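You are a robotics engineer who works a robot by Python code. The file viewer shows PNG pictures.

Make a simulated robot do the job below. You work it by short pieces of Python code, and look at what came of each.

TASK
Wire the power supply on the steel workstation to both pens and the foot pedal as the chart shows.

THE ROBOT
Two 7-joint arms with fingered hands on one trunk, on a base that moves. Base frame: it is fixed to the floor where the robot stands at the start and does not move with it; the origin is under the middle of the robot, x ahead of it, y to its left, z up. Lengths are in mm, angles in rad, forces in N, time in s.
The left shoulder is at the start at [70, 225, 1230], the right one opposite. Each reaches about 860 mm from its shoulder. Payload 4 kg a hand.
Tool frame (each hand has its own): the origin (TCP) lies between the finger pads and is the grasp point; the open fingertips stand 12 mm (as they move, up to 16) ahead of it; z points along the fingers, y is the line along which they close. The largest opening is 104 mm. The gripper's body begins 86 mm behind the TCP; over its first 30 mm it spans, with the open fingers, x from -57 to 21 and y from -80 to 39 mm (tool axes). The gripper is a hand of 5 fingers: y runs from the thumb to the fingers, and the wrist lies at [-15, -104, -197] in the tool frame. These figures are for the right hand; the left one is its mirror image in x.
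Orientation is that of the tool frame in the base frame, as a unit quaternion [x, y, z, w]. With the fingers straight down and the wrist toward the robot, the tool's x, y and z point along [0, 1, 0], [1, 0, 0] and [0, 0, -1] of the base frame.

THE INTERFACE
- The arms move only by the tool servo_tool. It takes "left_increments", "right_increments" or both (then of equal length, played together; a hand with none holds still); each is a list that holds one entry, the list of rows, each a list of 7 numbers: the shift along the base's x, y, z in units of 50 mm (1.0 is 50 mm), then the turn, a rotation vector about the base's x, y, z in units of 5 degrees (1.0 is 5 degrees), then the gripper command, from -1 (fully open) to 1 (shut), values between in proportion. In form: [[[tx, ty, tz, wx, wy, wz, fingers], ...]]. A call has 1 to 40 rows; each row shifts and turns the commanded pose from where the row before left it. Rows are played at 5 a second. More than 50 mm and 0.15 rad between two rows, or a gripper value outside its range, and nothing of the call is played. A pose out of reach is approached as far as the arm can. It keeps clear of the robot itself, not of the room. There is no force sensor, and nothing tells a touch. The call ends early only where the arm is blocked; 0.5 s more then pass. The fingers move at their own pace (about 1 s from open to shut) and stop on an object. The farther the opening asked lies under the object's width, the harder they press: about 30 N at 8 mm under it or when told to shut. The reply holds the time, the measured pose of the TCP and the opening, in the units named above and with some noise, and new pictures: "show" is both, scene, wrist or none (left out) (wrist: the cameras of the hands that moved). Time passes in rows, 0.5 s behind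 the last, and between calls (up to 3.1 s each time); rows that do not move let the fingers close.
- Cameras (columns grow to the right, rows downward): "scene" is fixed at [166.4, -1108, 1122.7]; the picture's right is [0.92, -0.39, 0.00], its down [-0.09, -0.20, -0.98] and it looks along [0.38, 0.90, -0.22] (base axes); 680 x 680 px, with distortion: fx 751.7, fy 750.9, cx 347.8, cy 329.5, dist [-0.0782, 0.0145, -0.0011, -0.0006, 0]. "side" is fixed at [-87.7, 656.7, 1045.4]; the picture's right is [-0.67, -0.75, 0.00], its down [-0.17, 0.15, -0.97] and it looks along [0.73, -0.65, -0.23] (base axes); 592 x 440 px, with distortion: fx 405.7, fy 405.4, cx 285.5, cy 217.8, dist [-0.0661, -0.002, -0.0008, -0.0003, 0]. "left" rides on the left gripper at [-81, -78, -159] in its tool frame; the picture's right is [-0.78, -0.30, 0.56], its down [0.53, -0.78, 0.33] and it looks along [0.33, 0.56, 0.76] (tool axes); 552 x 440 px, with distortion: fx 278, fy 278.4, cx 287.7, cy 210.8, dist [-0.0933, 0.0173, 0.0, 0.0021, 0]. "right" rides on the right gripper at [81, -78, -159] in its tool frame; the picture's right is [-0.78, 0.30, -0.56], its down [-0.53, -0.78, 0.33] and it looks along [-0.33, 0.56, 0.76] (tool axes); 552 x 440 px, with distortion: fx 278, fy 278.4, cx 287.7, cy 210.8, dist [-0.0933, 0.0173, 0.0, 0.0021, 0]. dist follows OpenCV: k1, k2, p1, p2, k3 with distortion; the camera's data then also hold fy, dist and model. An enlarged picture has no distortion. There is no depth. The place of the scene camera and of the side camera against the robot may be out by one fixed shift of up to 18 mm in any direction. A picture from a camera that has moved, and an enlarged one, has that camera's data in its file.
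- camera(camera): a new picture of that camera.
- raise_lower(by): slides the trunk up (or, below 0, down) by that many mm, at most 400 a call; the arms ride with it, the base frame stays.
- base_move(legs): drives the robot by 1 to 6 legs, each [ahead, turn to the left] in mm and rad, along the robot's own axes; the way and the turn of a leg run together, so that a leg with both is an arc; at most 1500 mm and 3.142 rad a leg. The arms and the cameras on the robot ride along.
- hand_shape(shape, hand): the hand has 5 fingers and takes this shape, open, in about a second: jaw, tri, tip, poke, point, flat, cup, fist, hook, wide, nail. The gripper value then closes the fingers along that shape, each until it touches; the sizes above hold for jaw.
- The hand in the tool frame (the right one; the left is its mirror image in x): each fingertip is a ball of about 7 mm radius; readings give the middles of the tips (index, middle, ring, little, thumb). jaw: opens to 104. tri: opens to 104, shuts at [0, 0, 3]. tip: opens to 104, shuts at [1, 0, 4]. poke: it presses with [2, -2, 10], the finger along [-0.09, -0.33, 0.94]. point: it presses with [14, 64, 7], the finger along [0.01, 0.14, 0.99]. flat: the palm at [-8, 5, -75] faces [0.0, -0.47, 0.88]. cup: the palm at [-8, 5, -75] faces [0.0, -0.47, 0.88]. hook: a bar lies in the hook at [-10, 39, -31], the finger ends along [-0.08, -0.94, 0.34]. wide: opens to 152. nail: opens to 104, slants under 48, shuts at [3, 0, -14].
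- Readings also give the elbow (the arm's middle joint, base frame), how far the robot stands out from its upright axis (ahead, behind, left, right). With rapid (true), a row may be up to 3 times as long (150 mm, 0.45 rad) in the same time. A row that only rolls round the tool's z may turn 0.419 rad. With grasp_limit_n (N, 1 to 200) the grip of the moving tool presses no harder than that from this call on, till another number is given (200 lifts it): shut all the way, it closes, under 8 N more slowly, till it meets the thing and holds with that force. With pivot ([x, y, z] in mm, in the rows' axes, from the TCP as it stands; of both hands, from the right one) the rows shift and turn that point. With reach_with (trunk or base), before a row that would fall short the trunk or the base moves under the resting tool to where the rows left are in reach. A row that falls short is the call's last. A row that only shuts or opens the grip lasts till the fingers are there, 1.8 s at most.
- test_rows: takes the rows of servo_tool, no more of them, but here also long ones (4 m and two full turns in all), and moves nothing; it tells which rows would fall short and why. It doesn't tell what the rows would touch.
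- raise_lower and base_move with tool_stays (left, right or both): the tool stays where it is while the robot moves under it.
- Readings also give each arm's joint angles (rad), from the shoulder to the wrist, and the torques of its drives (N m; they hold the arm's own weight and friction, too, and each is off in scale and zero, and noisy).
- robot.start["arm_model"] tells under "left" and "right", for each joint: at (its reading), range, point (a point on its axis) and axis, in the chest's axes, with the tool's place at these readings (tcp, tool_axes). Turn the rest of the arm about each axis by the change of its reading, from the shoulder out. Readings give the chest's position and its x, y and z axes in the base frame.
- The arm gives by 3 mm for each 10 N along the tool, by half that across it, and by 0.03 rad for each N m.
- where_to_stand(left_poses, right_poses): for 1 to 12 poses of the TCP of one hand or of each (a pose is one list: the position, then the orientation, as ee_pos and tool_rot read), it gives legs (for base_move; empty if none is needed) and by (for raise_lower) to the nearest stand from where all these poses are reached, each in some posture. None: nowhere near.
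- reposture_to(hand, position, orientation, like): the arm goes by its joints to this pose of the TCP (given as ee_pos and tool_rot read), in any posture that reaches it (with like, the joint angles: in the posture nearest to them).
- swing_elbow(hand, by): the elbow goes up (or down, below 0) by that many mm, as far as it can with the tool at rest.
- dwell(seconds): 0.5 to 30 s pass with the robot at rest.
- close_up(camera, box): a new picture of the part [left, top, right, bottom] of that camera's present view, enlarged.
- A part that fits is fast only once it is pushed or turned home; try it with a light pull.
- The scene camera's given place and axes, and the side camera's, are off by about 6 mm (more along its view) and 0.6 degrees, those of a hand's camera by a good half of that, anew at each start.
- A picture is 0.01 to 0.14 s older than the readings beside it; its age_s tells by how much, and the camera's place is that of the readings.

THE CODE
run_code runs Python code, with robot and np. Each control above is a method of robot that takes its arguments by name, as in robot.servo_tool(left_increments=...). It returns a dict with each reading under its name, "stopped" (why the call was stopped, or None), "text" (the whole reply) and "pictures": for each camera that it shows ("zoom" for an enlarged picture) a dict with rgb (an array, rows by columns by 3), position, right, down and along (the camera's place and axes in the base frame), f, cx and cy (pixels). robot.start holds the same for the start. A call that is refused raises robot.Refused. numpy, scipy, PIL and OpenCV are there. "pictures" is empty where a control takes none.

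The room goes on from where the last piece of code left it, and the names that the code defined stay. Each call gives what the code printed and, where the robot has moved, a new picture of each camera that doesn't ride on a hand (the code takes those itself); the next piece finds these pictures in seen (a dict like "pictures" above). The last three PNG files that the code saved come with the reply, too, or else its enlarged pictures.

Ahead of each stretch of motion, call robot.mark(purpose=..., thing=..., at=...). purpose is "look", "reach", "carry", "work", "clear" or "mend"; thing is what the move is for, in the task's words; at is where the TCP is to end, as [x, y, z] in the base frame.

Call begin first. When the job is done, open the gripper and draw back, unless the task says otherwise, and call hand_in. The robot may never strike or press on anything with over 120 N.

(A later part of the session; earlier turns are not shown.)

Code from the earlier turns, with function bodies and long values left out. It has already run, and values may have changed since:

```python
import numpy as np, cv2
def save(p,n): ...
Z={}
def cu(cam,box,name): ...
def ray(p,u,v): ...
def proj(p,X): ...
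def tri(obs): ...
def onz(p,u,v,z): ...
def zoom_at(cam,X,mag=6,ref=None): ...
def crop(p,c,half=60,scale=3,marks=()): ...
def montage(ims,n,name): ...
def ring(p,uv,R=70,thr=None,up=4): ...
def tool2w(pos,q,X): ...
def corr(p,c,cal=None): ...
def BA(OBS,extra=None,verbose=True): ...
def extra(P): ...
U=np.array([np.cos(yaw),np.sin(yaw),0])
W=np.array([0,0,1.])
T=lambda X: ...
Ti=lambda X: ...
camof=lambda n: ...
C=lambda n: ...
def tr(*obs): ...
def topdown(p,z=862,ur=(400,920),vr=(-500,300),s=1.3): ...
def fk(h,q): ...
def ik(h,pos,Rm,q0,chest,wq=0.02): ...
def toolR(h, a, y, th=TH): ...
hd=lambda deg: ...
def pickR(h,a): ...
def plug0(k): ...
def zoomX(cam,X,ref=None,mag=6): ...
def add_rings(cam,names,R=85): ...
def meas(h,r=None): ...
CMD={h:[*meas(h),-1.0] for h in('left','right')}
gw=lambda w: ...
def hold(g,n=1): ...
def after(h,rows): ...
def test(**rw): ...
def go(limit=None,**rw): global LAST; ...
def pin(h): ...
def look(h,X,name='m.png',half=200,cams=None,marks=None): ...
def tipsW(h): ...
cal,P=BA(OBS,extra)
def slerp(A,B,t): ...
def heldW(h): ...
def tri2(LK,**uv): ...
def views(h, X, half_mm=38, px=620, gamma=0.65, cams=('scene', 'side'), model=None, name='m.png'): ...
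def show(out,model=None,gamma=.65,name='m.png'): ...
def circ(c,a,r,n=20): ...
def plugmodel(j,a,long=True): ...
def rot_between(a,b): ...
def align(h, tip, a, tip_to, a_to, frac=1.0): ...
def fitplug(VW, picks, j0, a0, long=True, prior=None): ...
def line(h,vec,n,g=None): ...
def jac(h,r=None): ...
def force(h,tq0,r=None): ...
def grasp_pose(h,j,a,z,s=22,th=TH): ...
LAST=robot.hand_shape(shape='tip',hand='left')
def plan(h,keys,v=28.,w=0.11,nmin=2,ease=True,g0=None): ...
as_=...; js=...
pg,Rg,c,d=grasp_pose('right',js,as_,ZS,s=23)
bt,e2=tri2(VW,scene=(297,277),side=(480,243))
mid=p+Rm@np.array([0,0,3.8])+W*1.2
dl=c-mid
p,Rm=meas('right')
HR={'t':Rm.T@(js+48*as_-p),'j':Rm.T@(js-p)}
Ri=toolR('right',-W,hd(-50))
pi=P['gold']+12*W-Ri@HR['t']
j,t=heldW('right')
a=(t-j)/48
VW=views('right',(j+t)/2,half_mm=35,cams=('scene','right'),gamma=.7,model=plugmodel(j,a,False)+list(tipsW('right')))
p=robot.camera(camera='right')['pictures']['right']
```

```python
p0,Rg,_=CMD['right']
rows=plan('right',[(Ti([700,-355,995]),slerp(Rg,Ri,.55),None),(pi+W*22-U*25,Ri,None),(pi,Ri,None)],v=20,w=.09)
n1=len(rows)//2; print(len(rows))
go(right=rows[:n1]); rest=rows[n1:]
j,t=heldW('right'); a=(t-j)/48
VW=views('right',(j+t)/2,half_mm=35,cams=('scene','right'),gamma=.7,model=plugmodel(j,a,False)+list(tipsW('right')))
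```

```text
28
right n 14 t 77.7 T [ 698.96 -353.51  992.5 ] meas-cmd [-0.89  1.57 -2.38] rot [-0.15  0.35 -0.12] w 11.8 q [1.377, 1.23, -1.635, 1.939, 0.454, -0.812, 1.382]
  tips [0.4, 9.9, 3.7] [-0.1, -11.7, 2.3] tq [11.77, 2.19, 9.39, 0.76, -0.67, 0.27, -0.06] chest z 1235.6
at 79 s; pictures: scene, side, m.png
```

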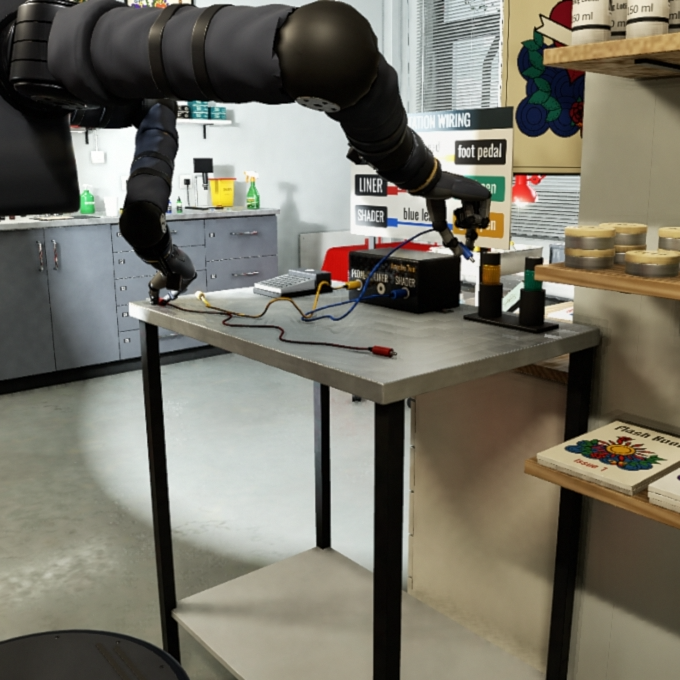

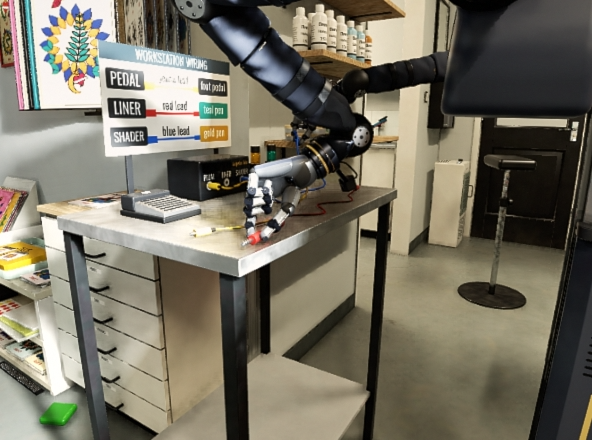

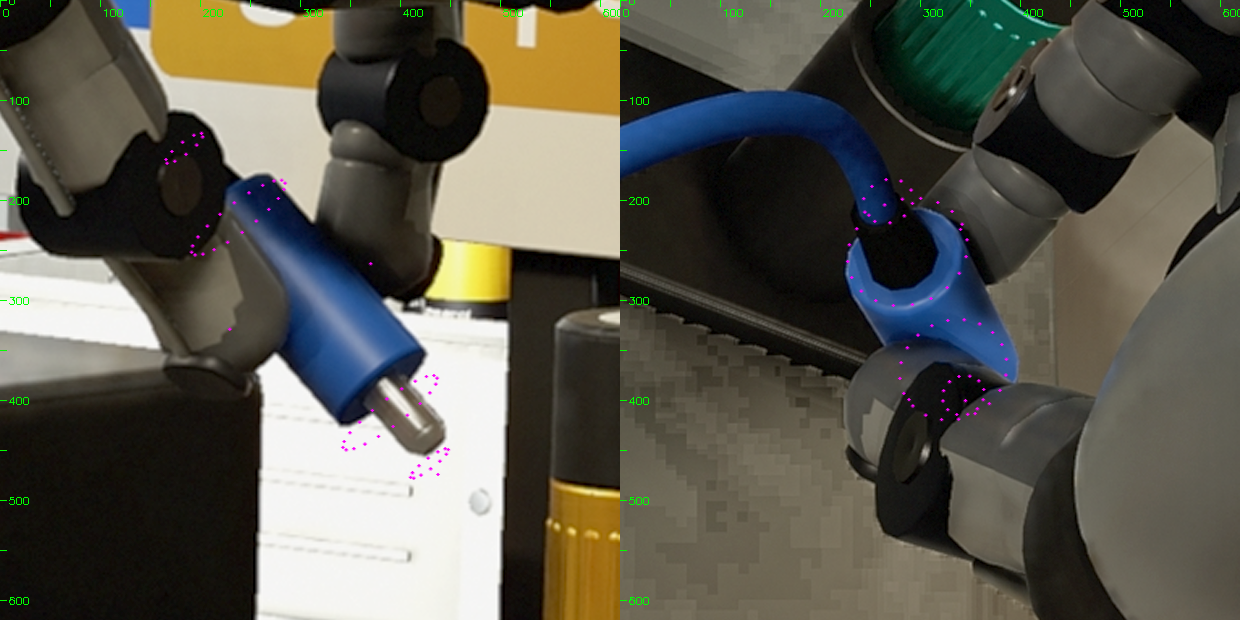

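```python
go(right=rest)
j,t=heldW('right'); a=(t-j)/48
VW=views('right',P['gold']+30*W,half_mm=40,cams=('scene','side','right'),gamma=.65,model=plugmodel(j,a,False)+[circ(P['gold'],W,9,24)])
```

```text
right n 14 t 82.0 T [ 811.78 -311.01 1012.6 ] meas-cmd [-3.2   1.2  -0.58] rot [-0.07  0.53  0.09] w 11.8 q [1.323, 0.929, -1.48, 1.571, 0.579, -0.857, 2.152]
  tips [0.4, 9.9, 3.7] [-0.1, -11.7, 2.3] tq [15.13, 2.81, 9.66, 0.55, -0.8, 0.5, -0.02] chest z 1228.3
at 82 s; pictures: scene, side, m.png, b_m.png
```

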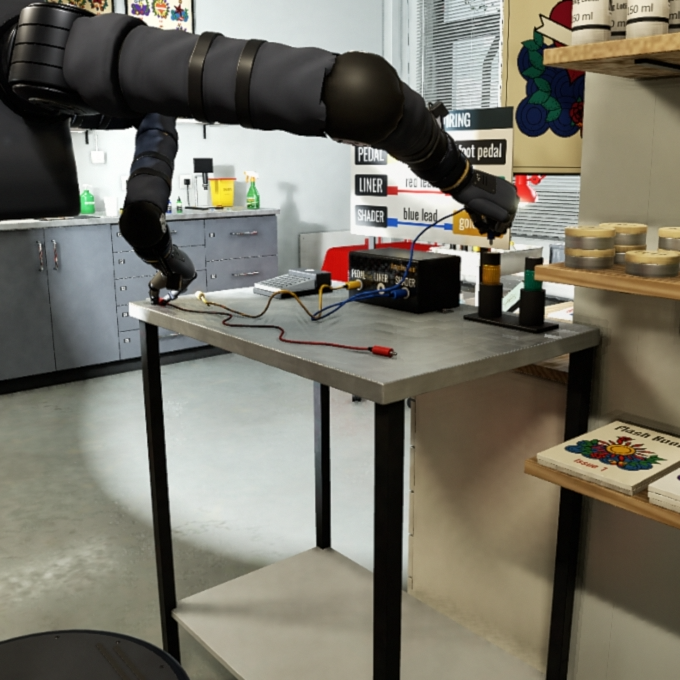

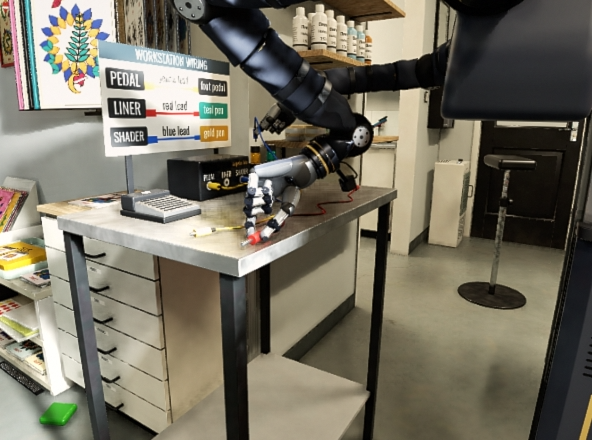

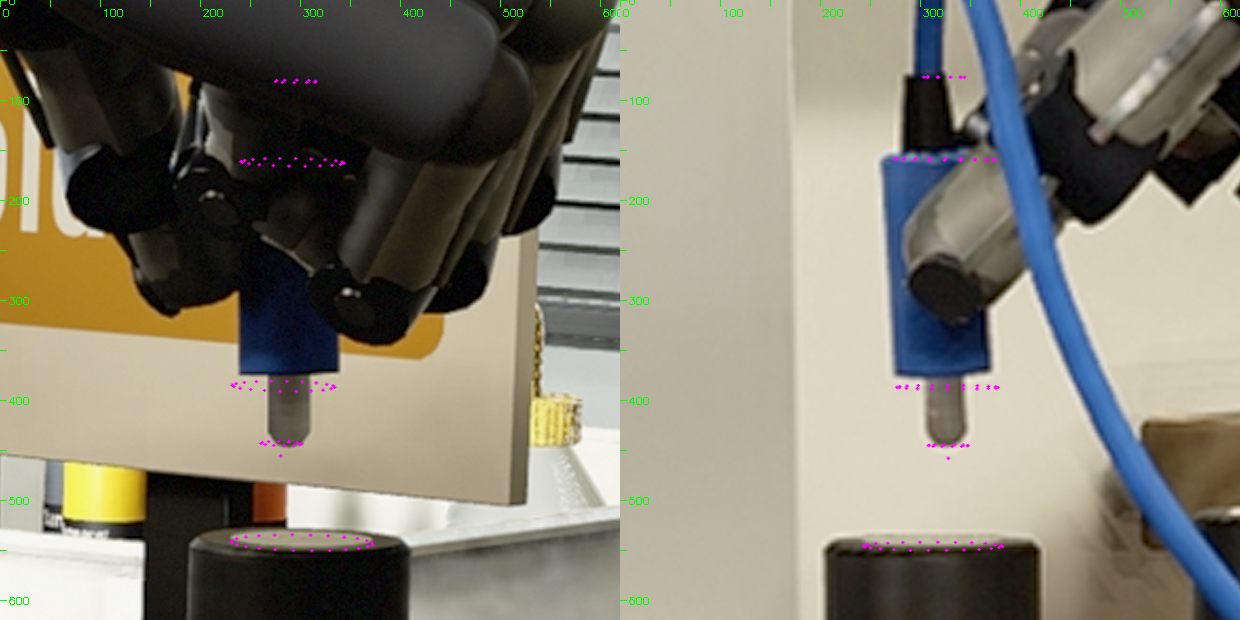

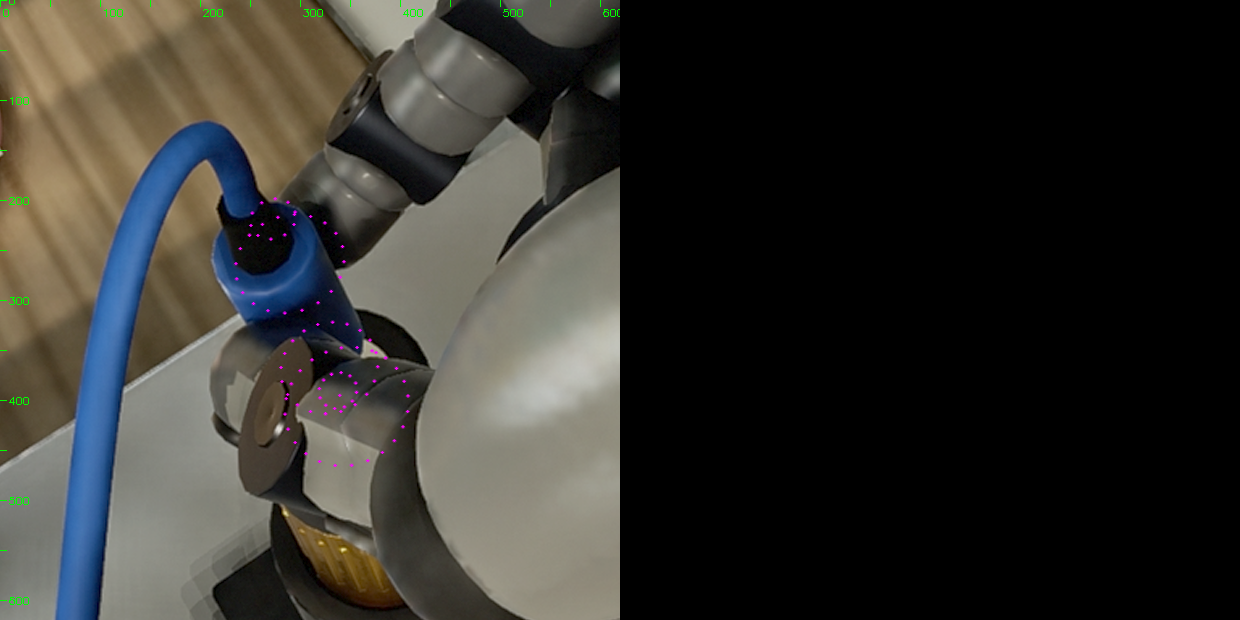

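```python
j,a=fitplug(VW,[('scene',47.7,289,446),('scene',38.5,289,372),('side',47.7,326,446),('side',38.5,322,375),('side',10.3,311,158),('side',0,305,76),('right',0,241,203),('right',10.3,261,250)],j,a,long=False)
G,e=tri2(VW,scene=(300,540),side=(312.5,541)); print(T(G),e,T(P['gold']))
show({k:VW[k] for k in('scene','side')},plugmodel(j,a,False)+[circ(G,W,14,30),circ(G-8*W,W,14,30),[G+k*W for k in range(0,60,4)]],.55,name='m2.png')
```

```text
res [[-1.0, 0.3], [0.9, 2.7], [0.5, 2.0], [-0.9, 0.8], [-6.7, -5.5], [-6.9, -5.8], [4.5, 4.1], [7.9, 1.5]]
j [ 817.01 -306.9  1033.68] tip [ 814.91 -309.28  985.79] axis [-0.04 -0.05 -1.  ] deg [ -2.51  -2.85 -86.2 ]
[ 817.58 -309.63  973.96] [0.2, 0.2] [ 817.69 -309.79  973.51]
at 82 s; pictures: m2.png
```

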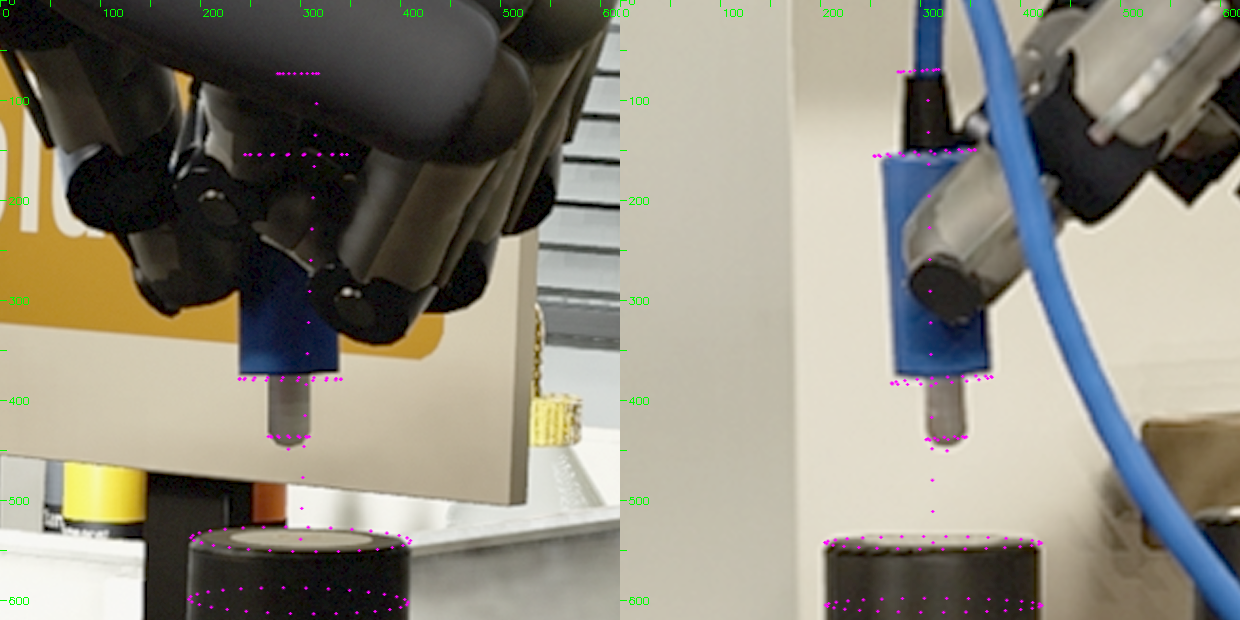

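```python
a2=Ti([-.028,-.05,-1]); a2/=np.linalg.norm(a2)
pn,Rn=align('right',j+47.7*a,a2,G+3*W,-W)
robot.mark(purpose='work',thing='blue lead, short plug into the gold pen',at=[float(x) for x in pn-W*12])
go(right=plan('right',[(pn,Rn,None)],v=4,w=.03,ease=False)+line('right',-W*6,3)); tq0=np.array(LAST['right_joint torques'])
VW=views('right',G+15*W,half_mm=30,gamma=.6,model=plugmodel(G+44.7*W,-W,False)[:3])
```

```text
right n 6 t 83.5 T [ 816.76 -312.88  998.8 ] meas-cmd [-0.12  1.05  0.94] rot [-0.13  0.24 -0.21] w 11.9 q [1.267, 0.93, -1.459, 1.545, 0.527, -0.782, 2.217]
  tips [0.4, 9.9, 3.7] [1.0, -12.0, 2.2] tq [13.94, 3.58, 8.6, 0.56, -0.62, 0.34, -0.1] chest z 1228.3
at 84 s; pictures: scene, side, m.png
```

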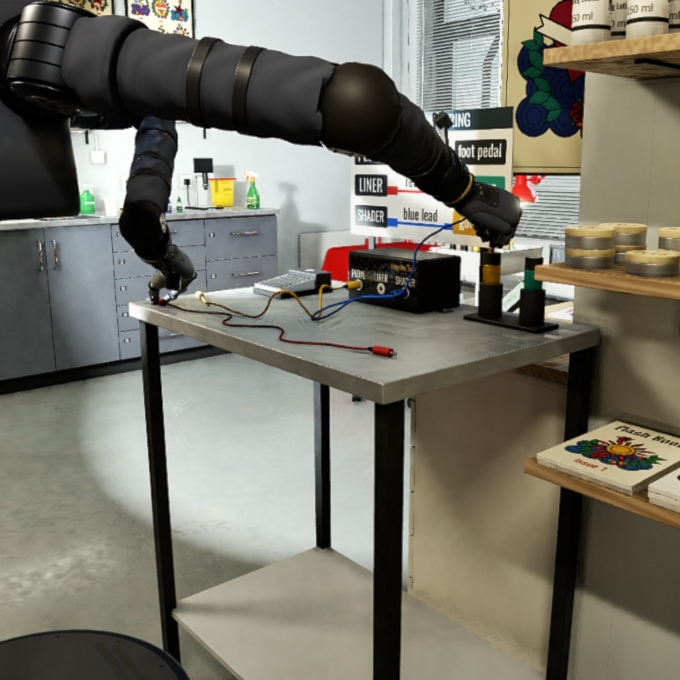

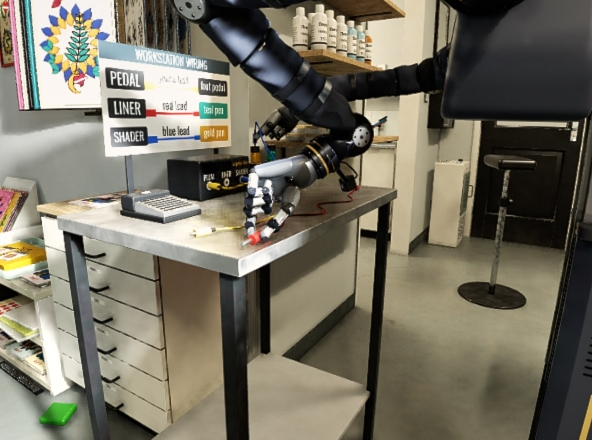

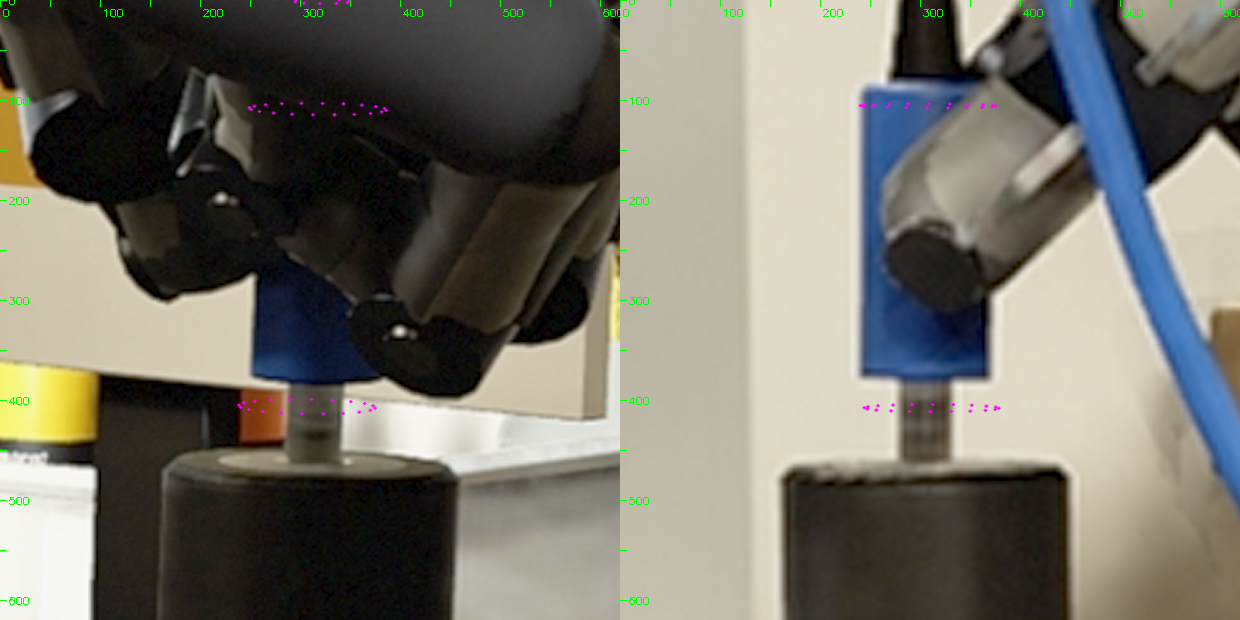

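```python
go(limit=16,right=line('right',-hd(-50.4)*.8-W*1,1)+line('right',-W*10,5))
force('right',tq0)
VW=views('right',G+15*W,half_mm=30,gamma=.6,model=plugmodel(G+38.5*W,-W,False)[:3])
```

```text
right n 6 t 85.3 T [ 813.21 -310.39  991.4 ] meas-cmd [-3.16  2.92  4.54] rot [ 0.    0.12 -0.14] w 11.6 q [1.244, 0.929, -1.454, 1.545, 0.501, -0.775, 2.236]
  tips [8.1, 10.2, 4.2] [2.1, -10.5, 2.0] tq [10.74, 2.71, 6.09, -0.2, -0.28, -0.21, -0.29] chest z 1229.7
F [ 2.41 -0.14 -6.34] res [ 0.33 -0.66  0.11  0.16 -0.04 -0.02 -0.04] | wrench [ 3.53  1.1  -6.01] [-0.21  0.19 -0.21]
at 85 s; pictures: scene, side, m.png
```

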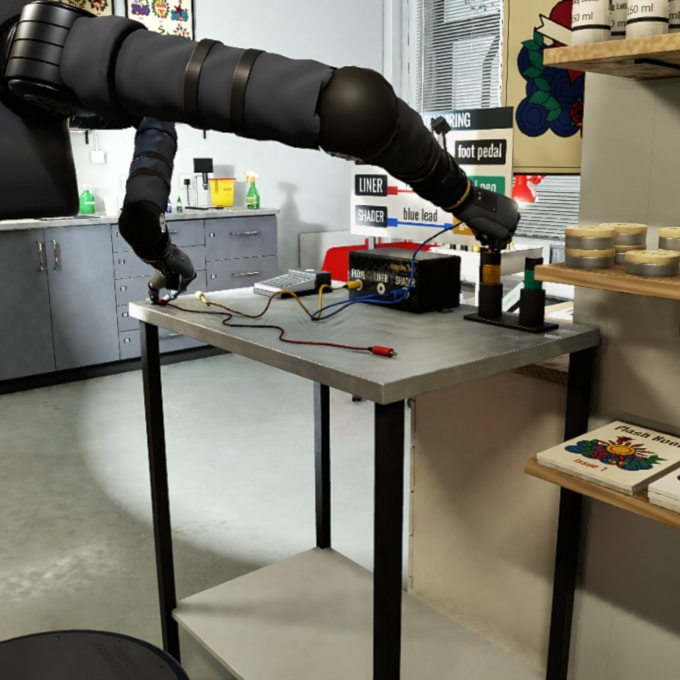

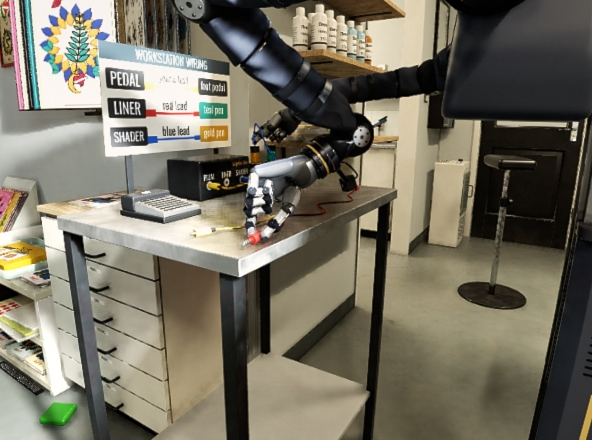

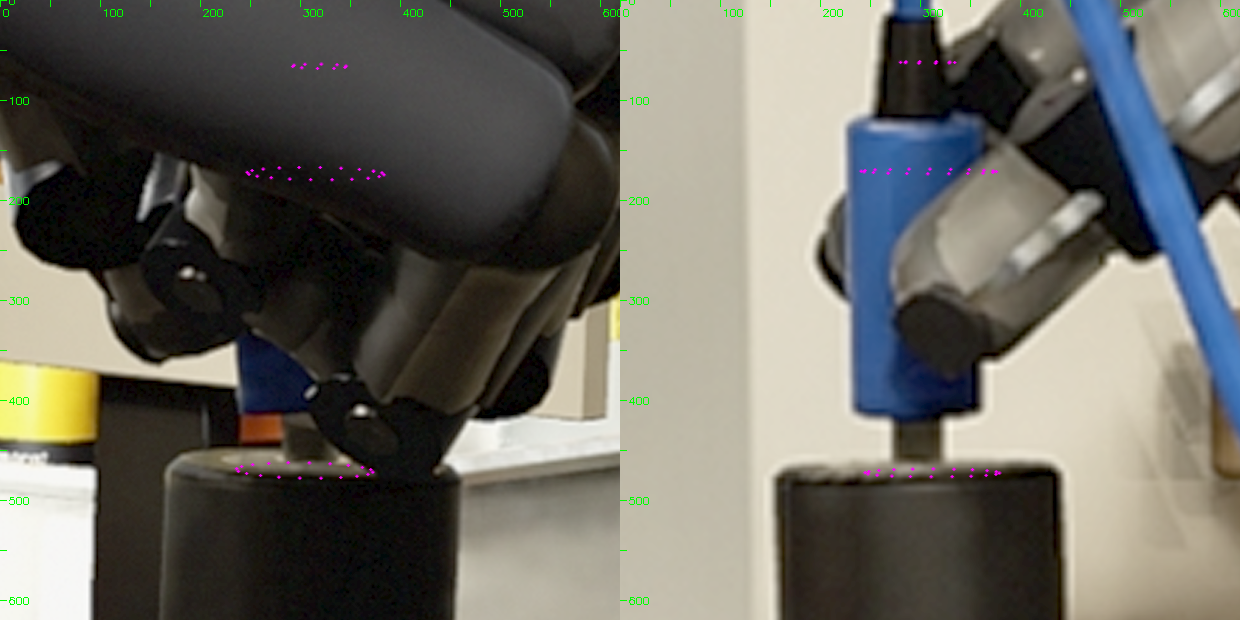

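```python
go(limit=24,right=line('right',hd(-45)*1.5+W*2.5,2)+hold(1.0,1))
force('right',tq0)
VW=views('right',G+15*W,half_mm=30,gamma=.5,cams=('scene','side','right'),model=plugmodel(G+43.5*W,-W,False)[:3])
```

```text
right n 3 t 86.0 T [ 815.15 -313.04  992.3 ] meas-cmd [-2.28  1.33  2.94] rot [-0.1   0.1  -0.19] w 9.2 q [1.248, 0.929, -1.452, 1.539, 0.506, -0.773, 2.227]
  tips [0.8, 9.9, 2.6] [3.9, -8.9, 2.1] tq [12.62, 2.33, 7.16, 1.17, -0.29, 0.19, -0.16] chest z 1229.5
F [-0.62  0.79 -2.53] res [ 0.48 -0.69 -0.12  0.32  0.01 -0.04  0.03] | wrench [-0.26  2.33 -2.27] [-0.19  0.09 -0.33]
at 86 s; pictures: scene, side, m.png, b_m.png
```

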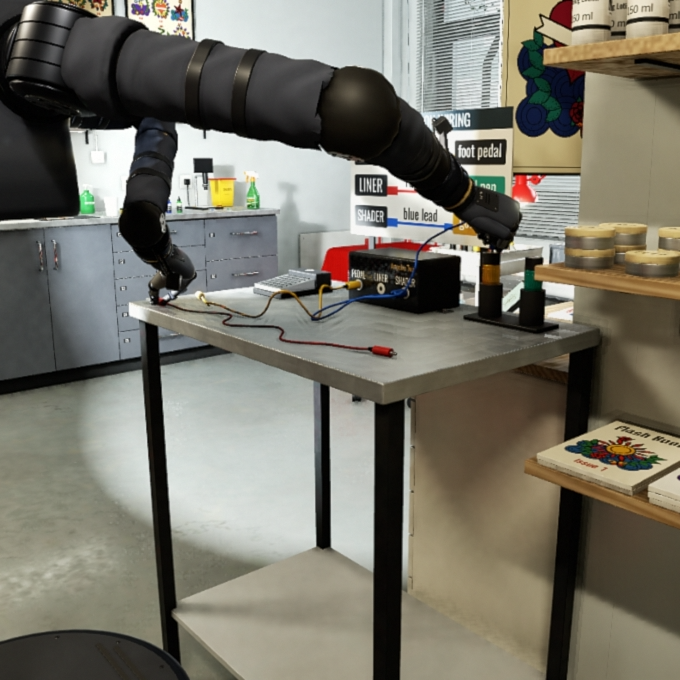

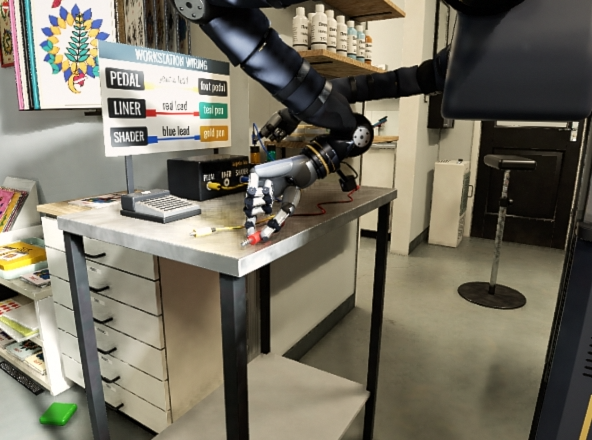

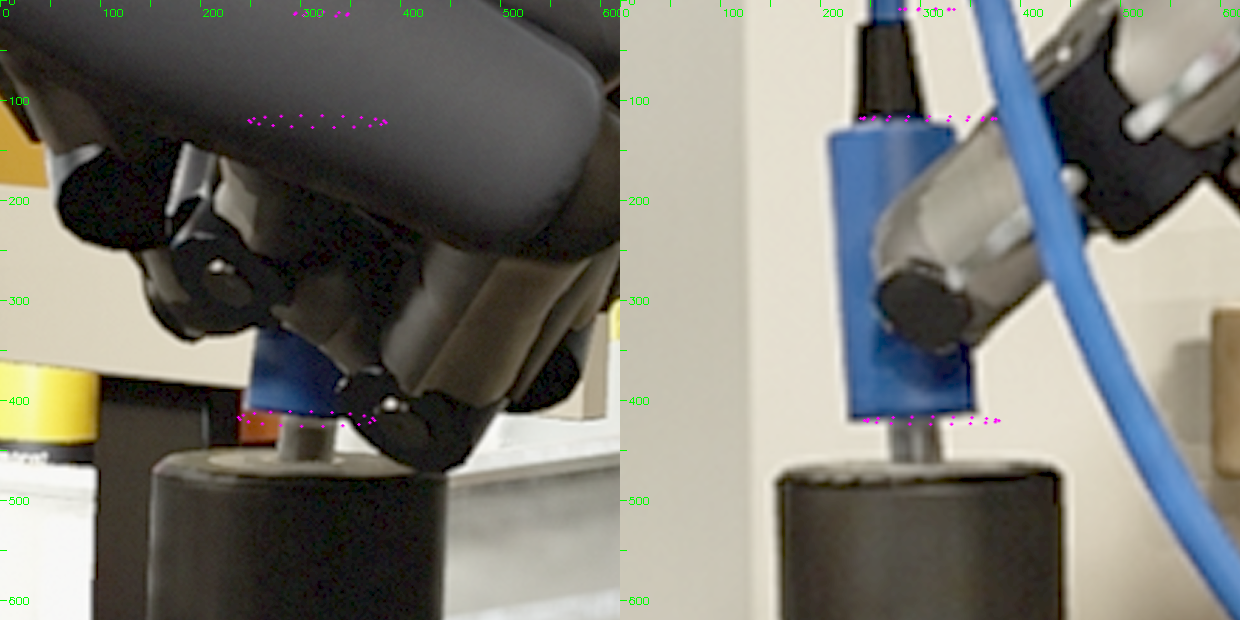

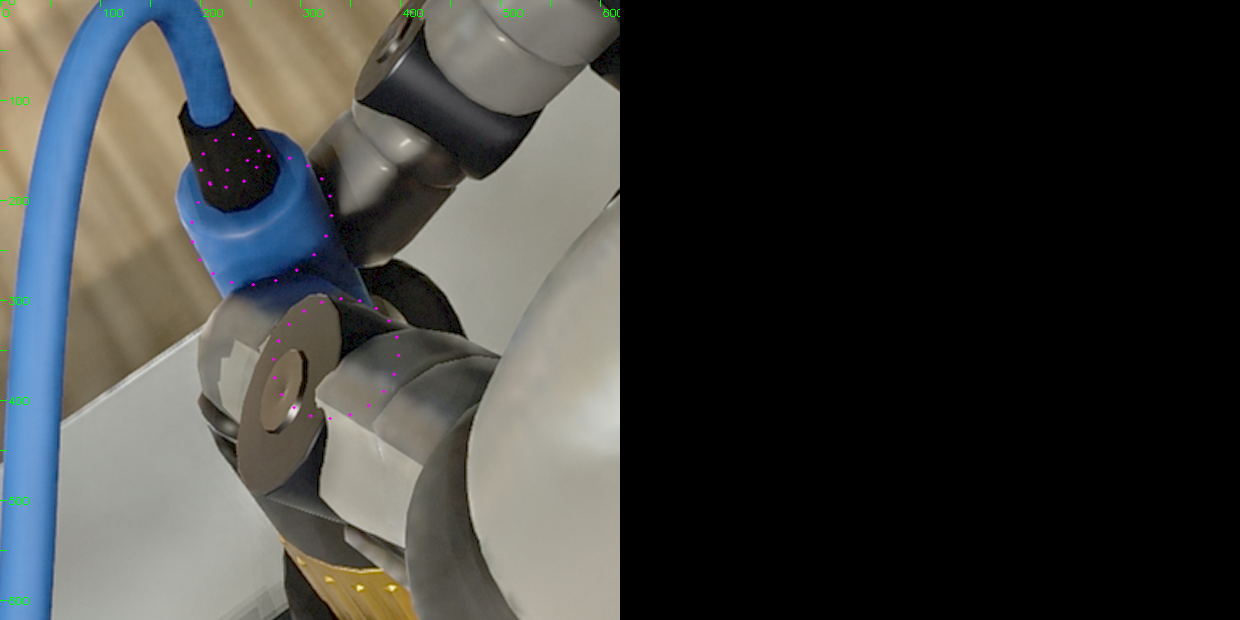

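```python
go(right=line('right',hd(-143)*1.5-W*2,1)+line('right',-W*7,4))
force('right',tq0)
VW=views('right',G+15*W,half_mm=30,gamma=.5,model=plugmodel(G+38.5*W,-W,False)[:3])
```

```text
right n 5 t 87.6 T [ 812.45 -316.21  982.  ] meas-cmd [-3.78 -0.94  1.64] rot [-0.21  0.12 -0.27] w 9.6 q [1.229, 0.93, -1.464, 1.532, 0.478, -0.756, 2.255]
  tips [2.6, 5.7, 1.9] [3.0, -5.5, 1.1] tq [13.97, 1.21, 7.67, 0.98, -0.3, 0.44, -0.21] chest z 1232.8
F [ 0.32  1.72 -2.43] res [ 1.53 -1.09  0.16 -0.17  0.01 -0.03 -0.04] | wrench [ 4.7   3.27 -1.47] [-0.24  0.8  -0.18]
at 88 s; pictures: scene, side, m.png
```

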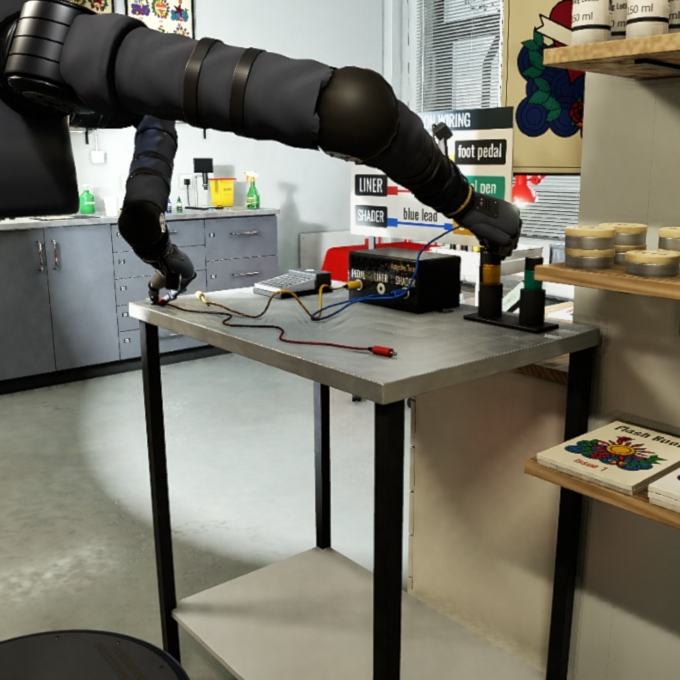

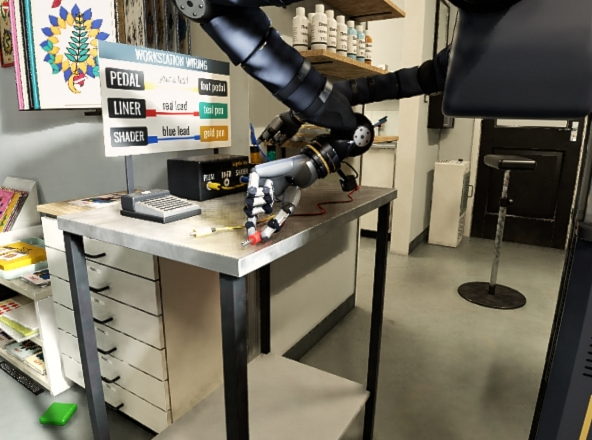

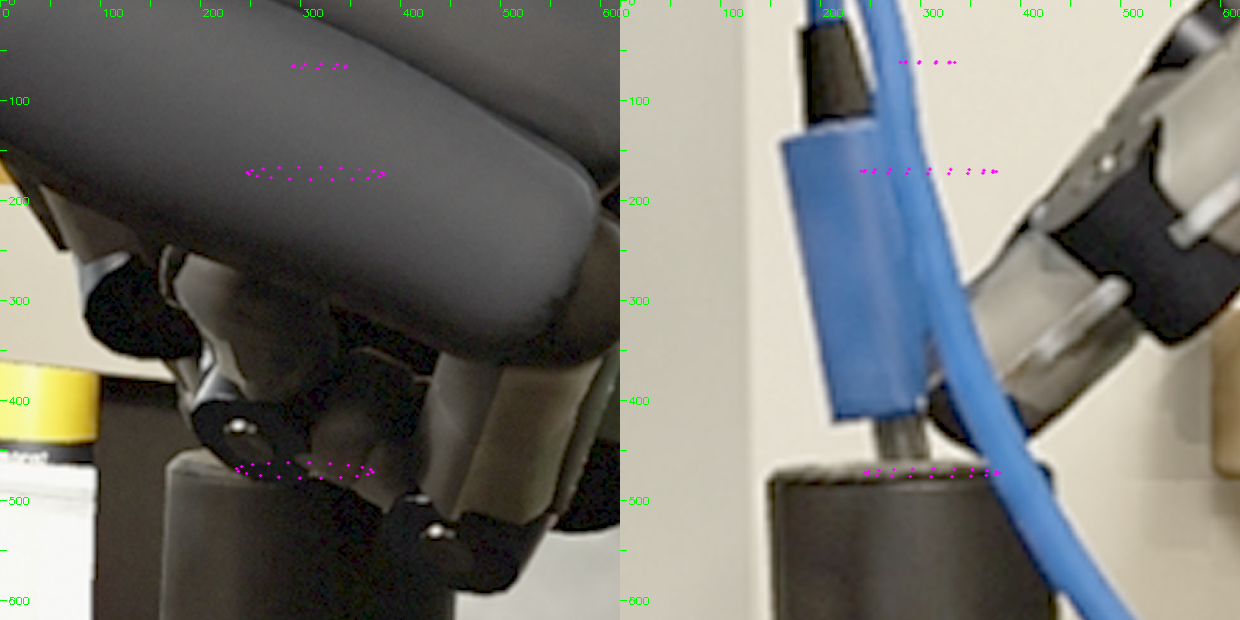

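```python
pc,Rc,_=CMD['right']
bv=np.cross(-W,Rc[:,1]); bv/=np.linalg.norm(bv); print(T(bv))
tgt=G+W*19.5-bv*1.0-Rc@np.array([.3,0,3.3])-Ti([-1.2,1.2,-0.5])
print(T(tgt),T(tgt-pc))
robot.mark(purpose='mend',thing='blue lead, short plug in the gold pen',at=[float(x) for x in tgt])
r1=line('right',W*5,1,gw(26))+line('right',W*3,1,gw(26))
go(right=r1+line('right',tgt-pc-W*8,2,gw(26)))
VW=views('right',G+15*W,half_mm=30,gamma=.5,cams=('scene','side','right'),model=plugmodel(G+43.2*W,-W,False)[:3]+list(tipsW('right')))
```

```text
[-0.77 -0.64  0.  ]
[ 817.54 -311.93  995.94] [ 1.3   3.34 15.58]
right n 4 t 89.3 T [ 816.23 -311.48  995.6 ] meas-cmd [-1.31  0.45 -0.34] rot [-0.15  0.35 -0.19] w 24.3 q [1.253, 0.923, -1.456, 1.539, 0.513, -0.782, 2.225]
  tips [0.0, 19.6, 4.2] [-0.3, -20.9, 2.4] tq [15.62, 2.62, 9.61, 0.88, -0.7, 0.38, -0.08] chest z 1232.6
at 89 s; pictures: scene, side, m.png, b_m.png
```

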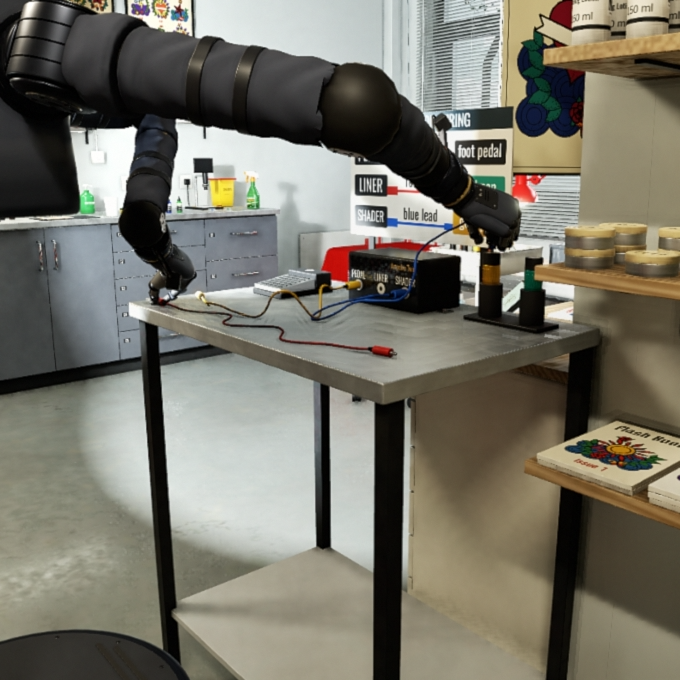

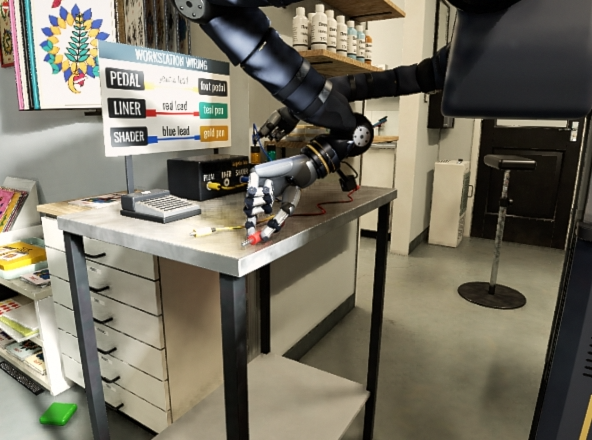

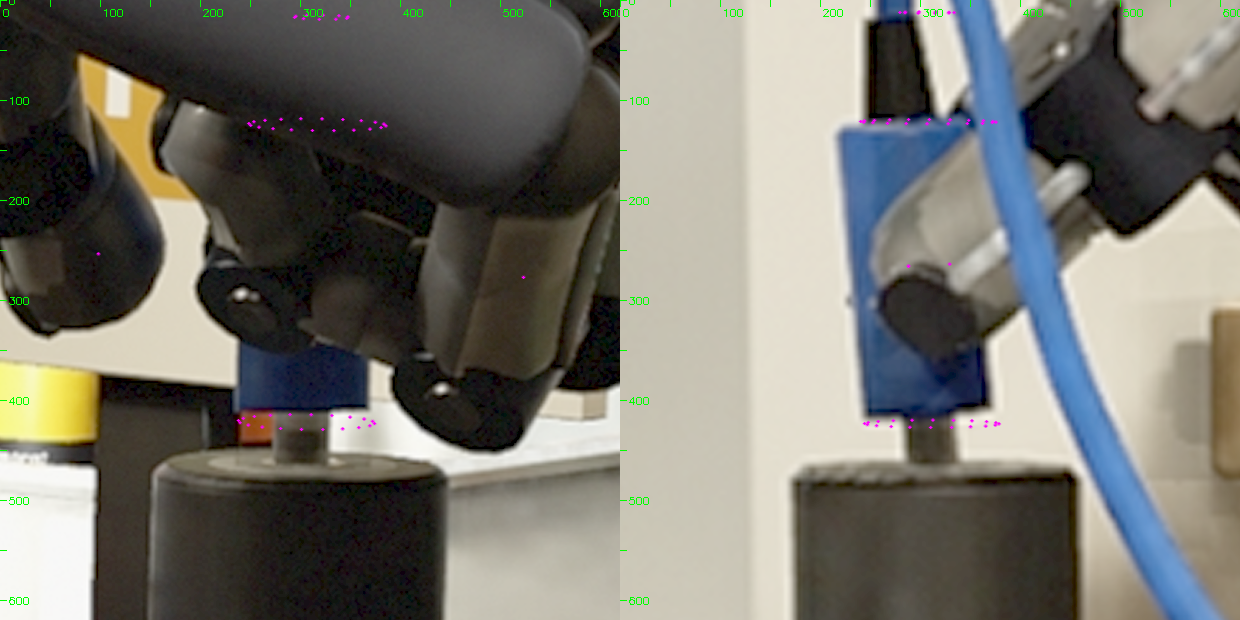

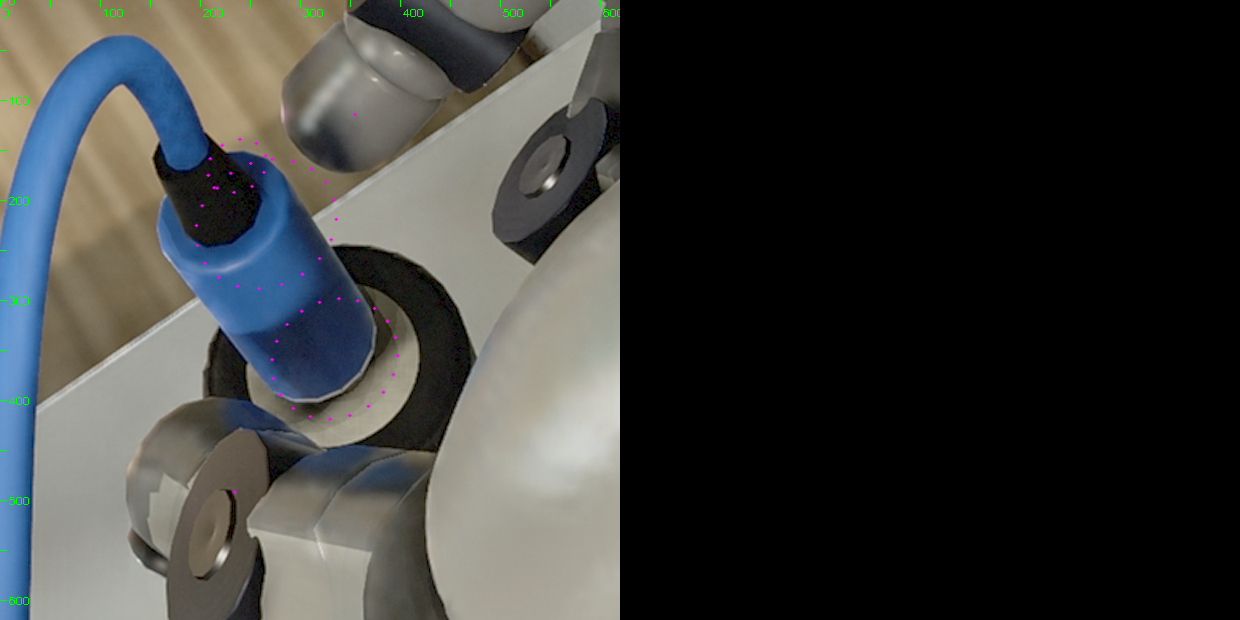

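```python
go(limit=22,right=line('right',-bv*2.6-W*.5,2,gw(24))+hold(1.0,2)+line('right',bv*1.2,1,1.0))
tq0=np.array(LAST['right_joint torques'])
VW=views('right',G+15*W,half_mm=30,gamma=.5,cams=('scene','side','right'),model=plugmodel(G+43.2*W,-W,False)[:3])
```

```text
right n 5 t 91.7 T [ 818.11 -310.04  995.  ] meas-cmd [-0.5   0.99 -0.44] rot [-0.13  0.24 -0.21] w 6.2 q [1.251, 0.918, -1.454, 1.536, 0.51, -0.782, 2.227]
  tips [1.1, 9.6, 4.0] [-1.4, -12.8, 2.9] tq [15.11, 3.33, 9.06, 1.16, -0.62, 0.44, -0.1] chest z 1232.7
at 92 s; pictures: scene, side, m.png, b_m.png
```

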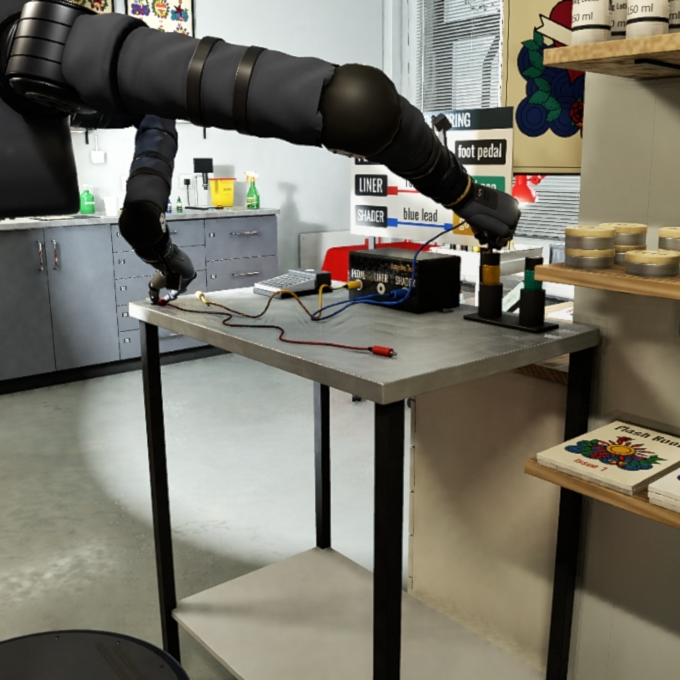

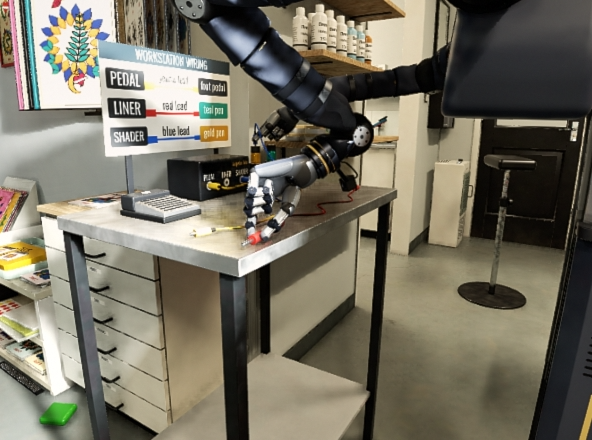

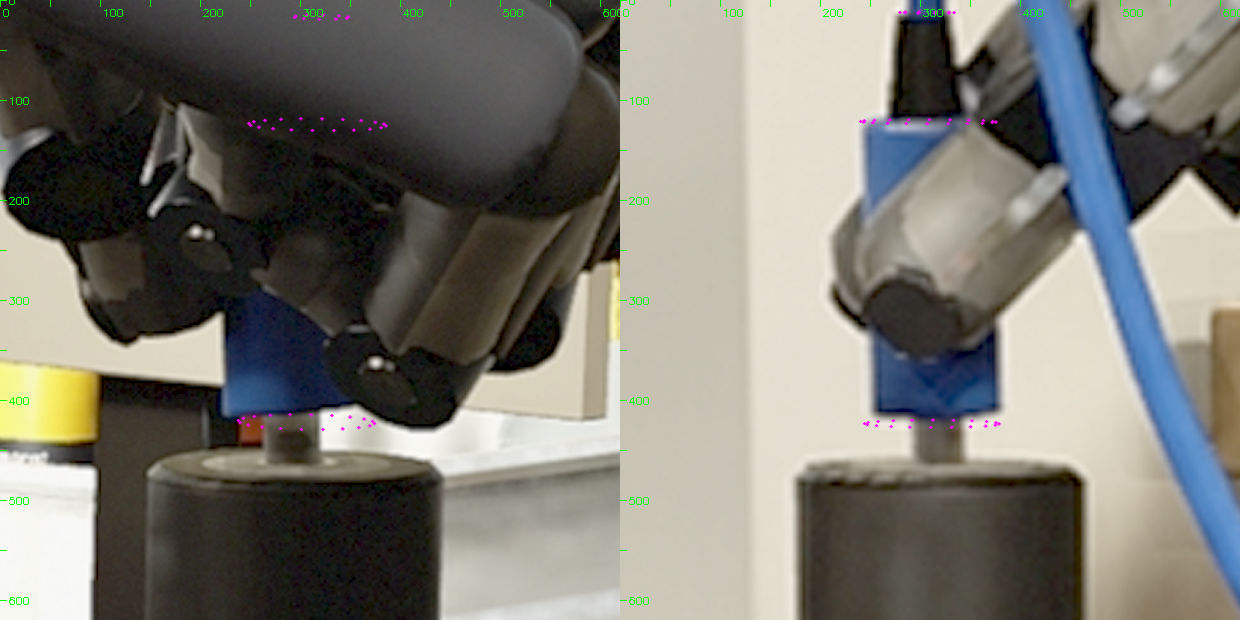

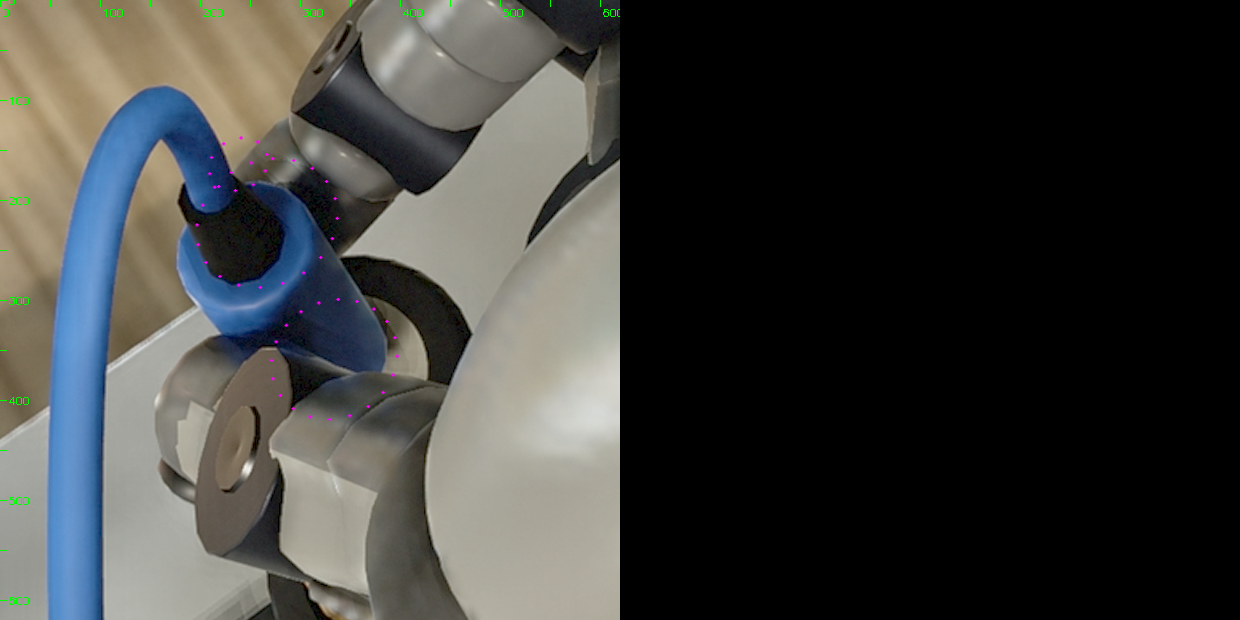

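```python
robot.mark(purpose='work',thing='blue lead, short plug into the gold pen',at=[float(x) for x in meas('right')[0]-W*5])
go(right=line('right',hd(-45)*1.5-W*2,1)+line('right',hd(-45)*1.5-W*9,5))
force('right',tq0)
VW=views('right',G+15*W,half_mm=30,gamma=.5,model=plugmodel(G+38.5*W,-W,False)[:3])
```

```text
right n 6 t 93.3 T [ 819.43 -310.85  990.9 ] meas-cmd [-1.29  2.3   6.46] rot [-0.03 -0.26 -0.21] w 6.1 q [1.236, 0.913, -1.447, 1.517, 0.492, -0.761, 2.234]
  tips [1.7, 8.5, 3.9] [1.6, -11.8, 3.6] tq [7.76, 3.35, 3.93, 0.66, 0.21, -0.62, -0.41] chest z 1233.7
F [  0.02  -0.33 -10.36] res [-0.57  0.02 -0.17  0.45 -0.03 -0.01  0.02] | wrench [ -2.54   0.15 -10.73] [-0.06 -0.45 -0.19]
at 93 s; pictures: scene, side, m.png
```

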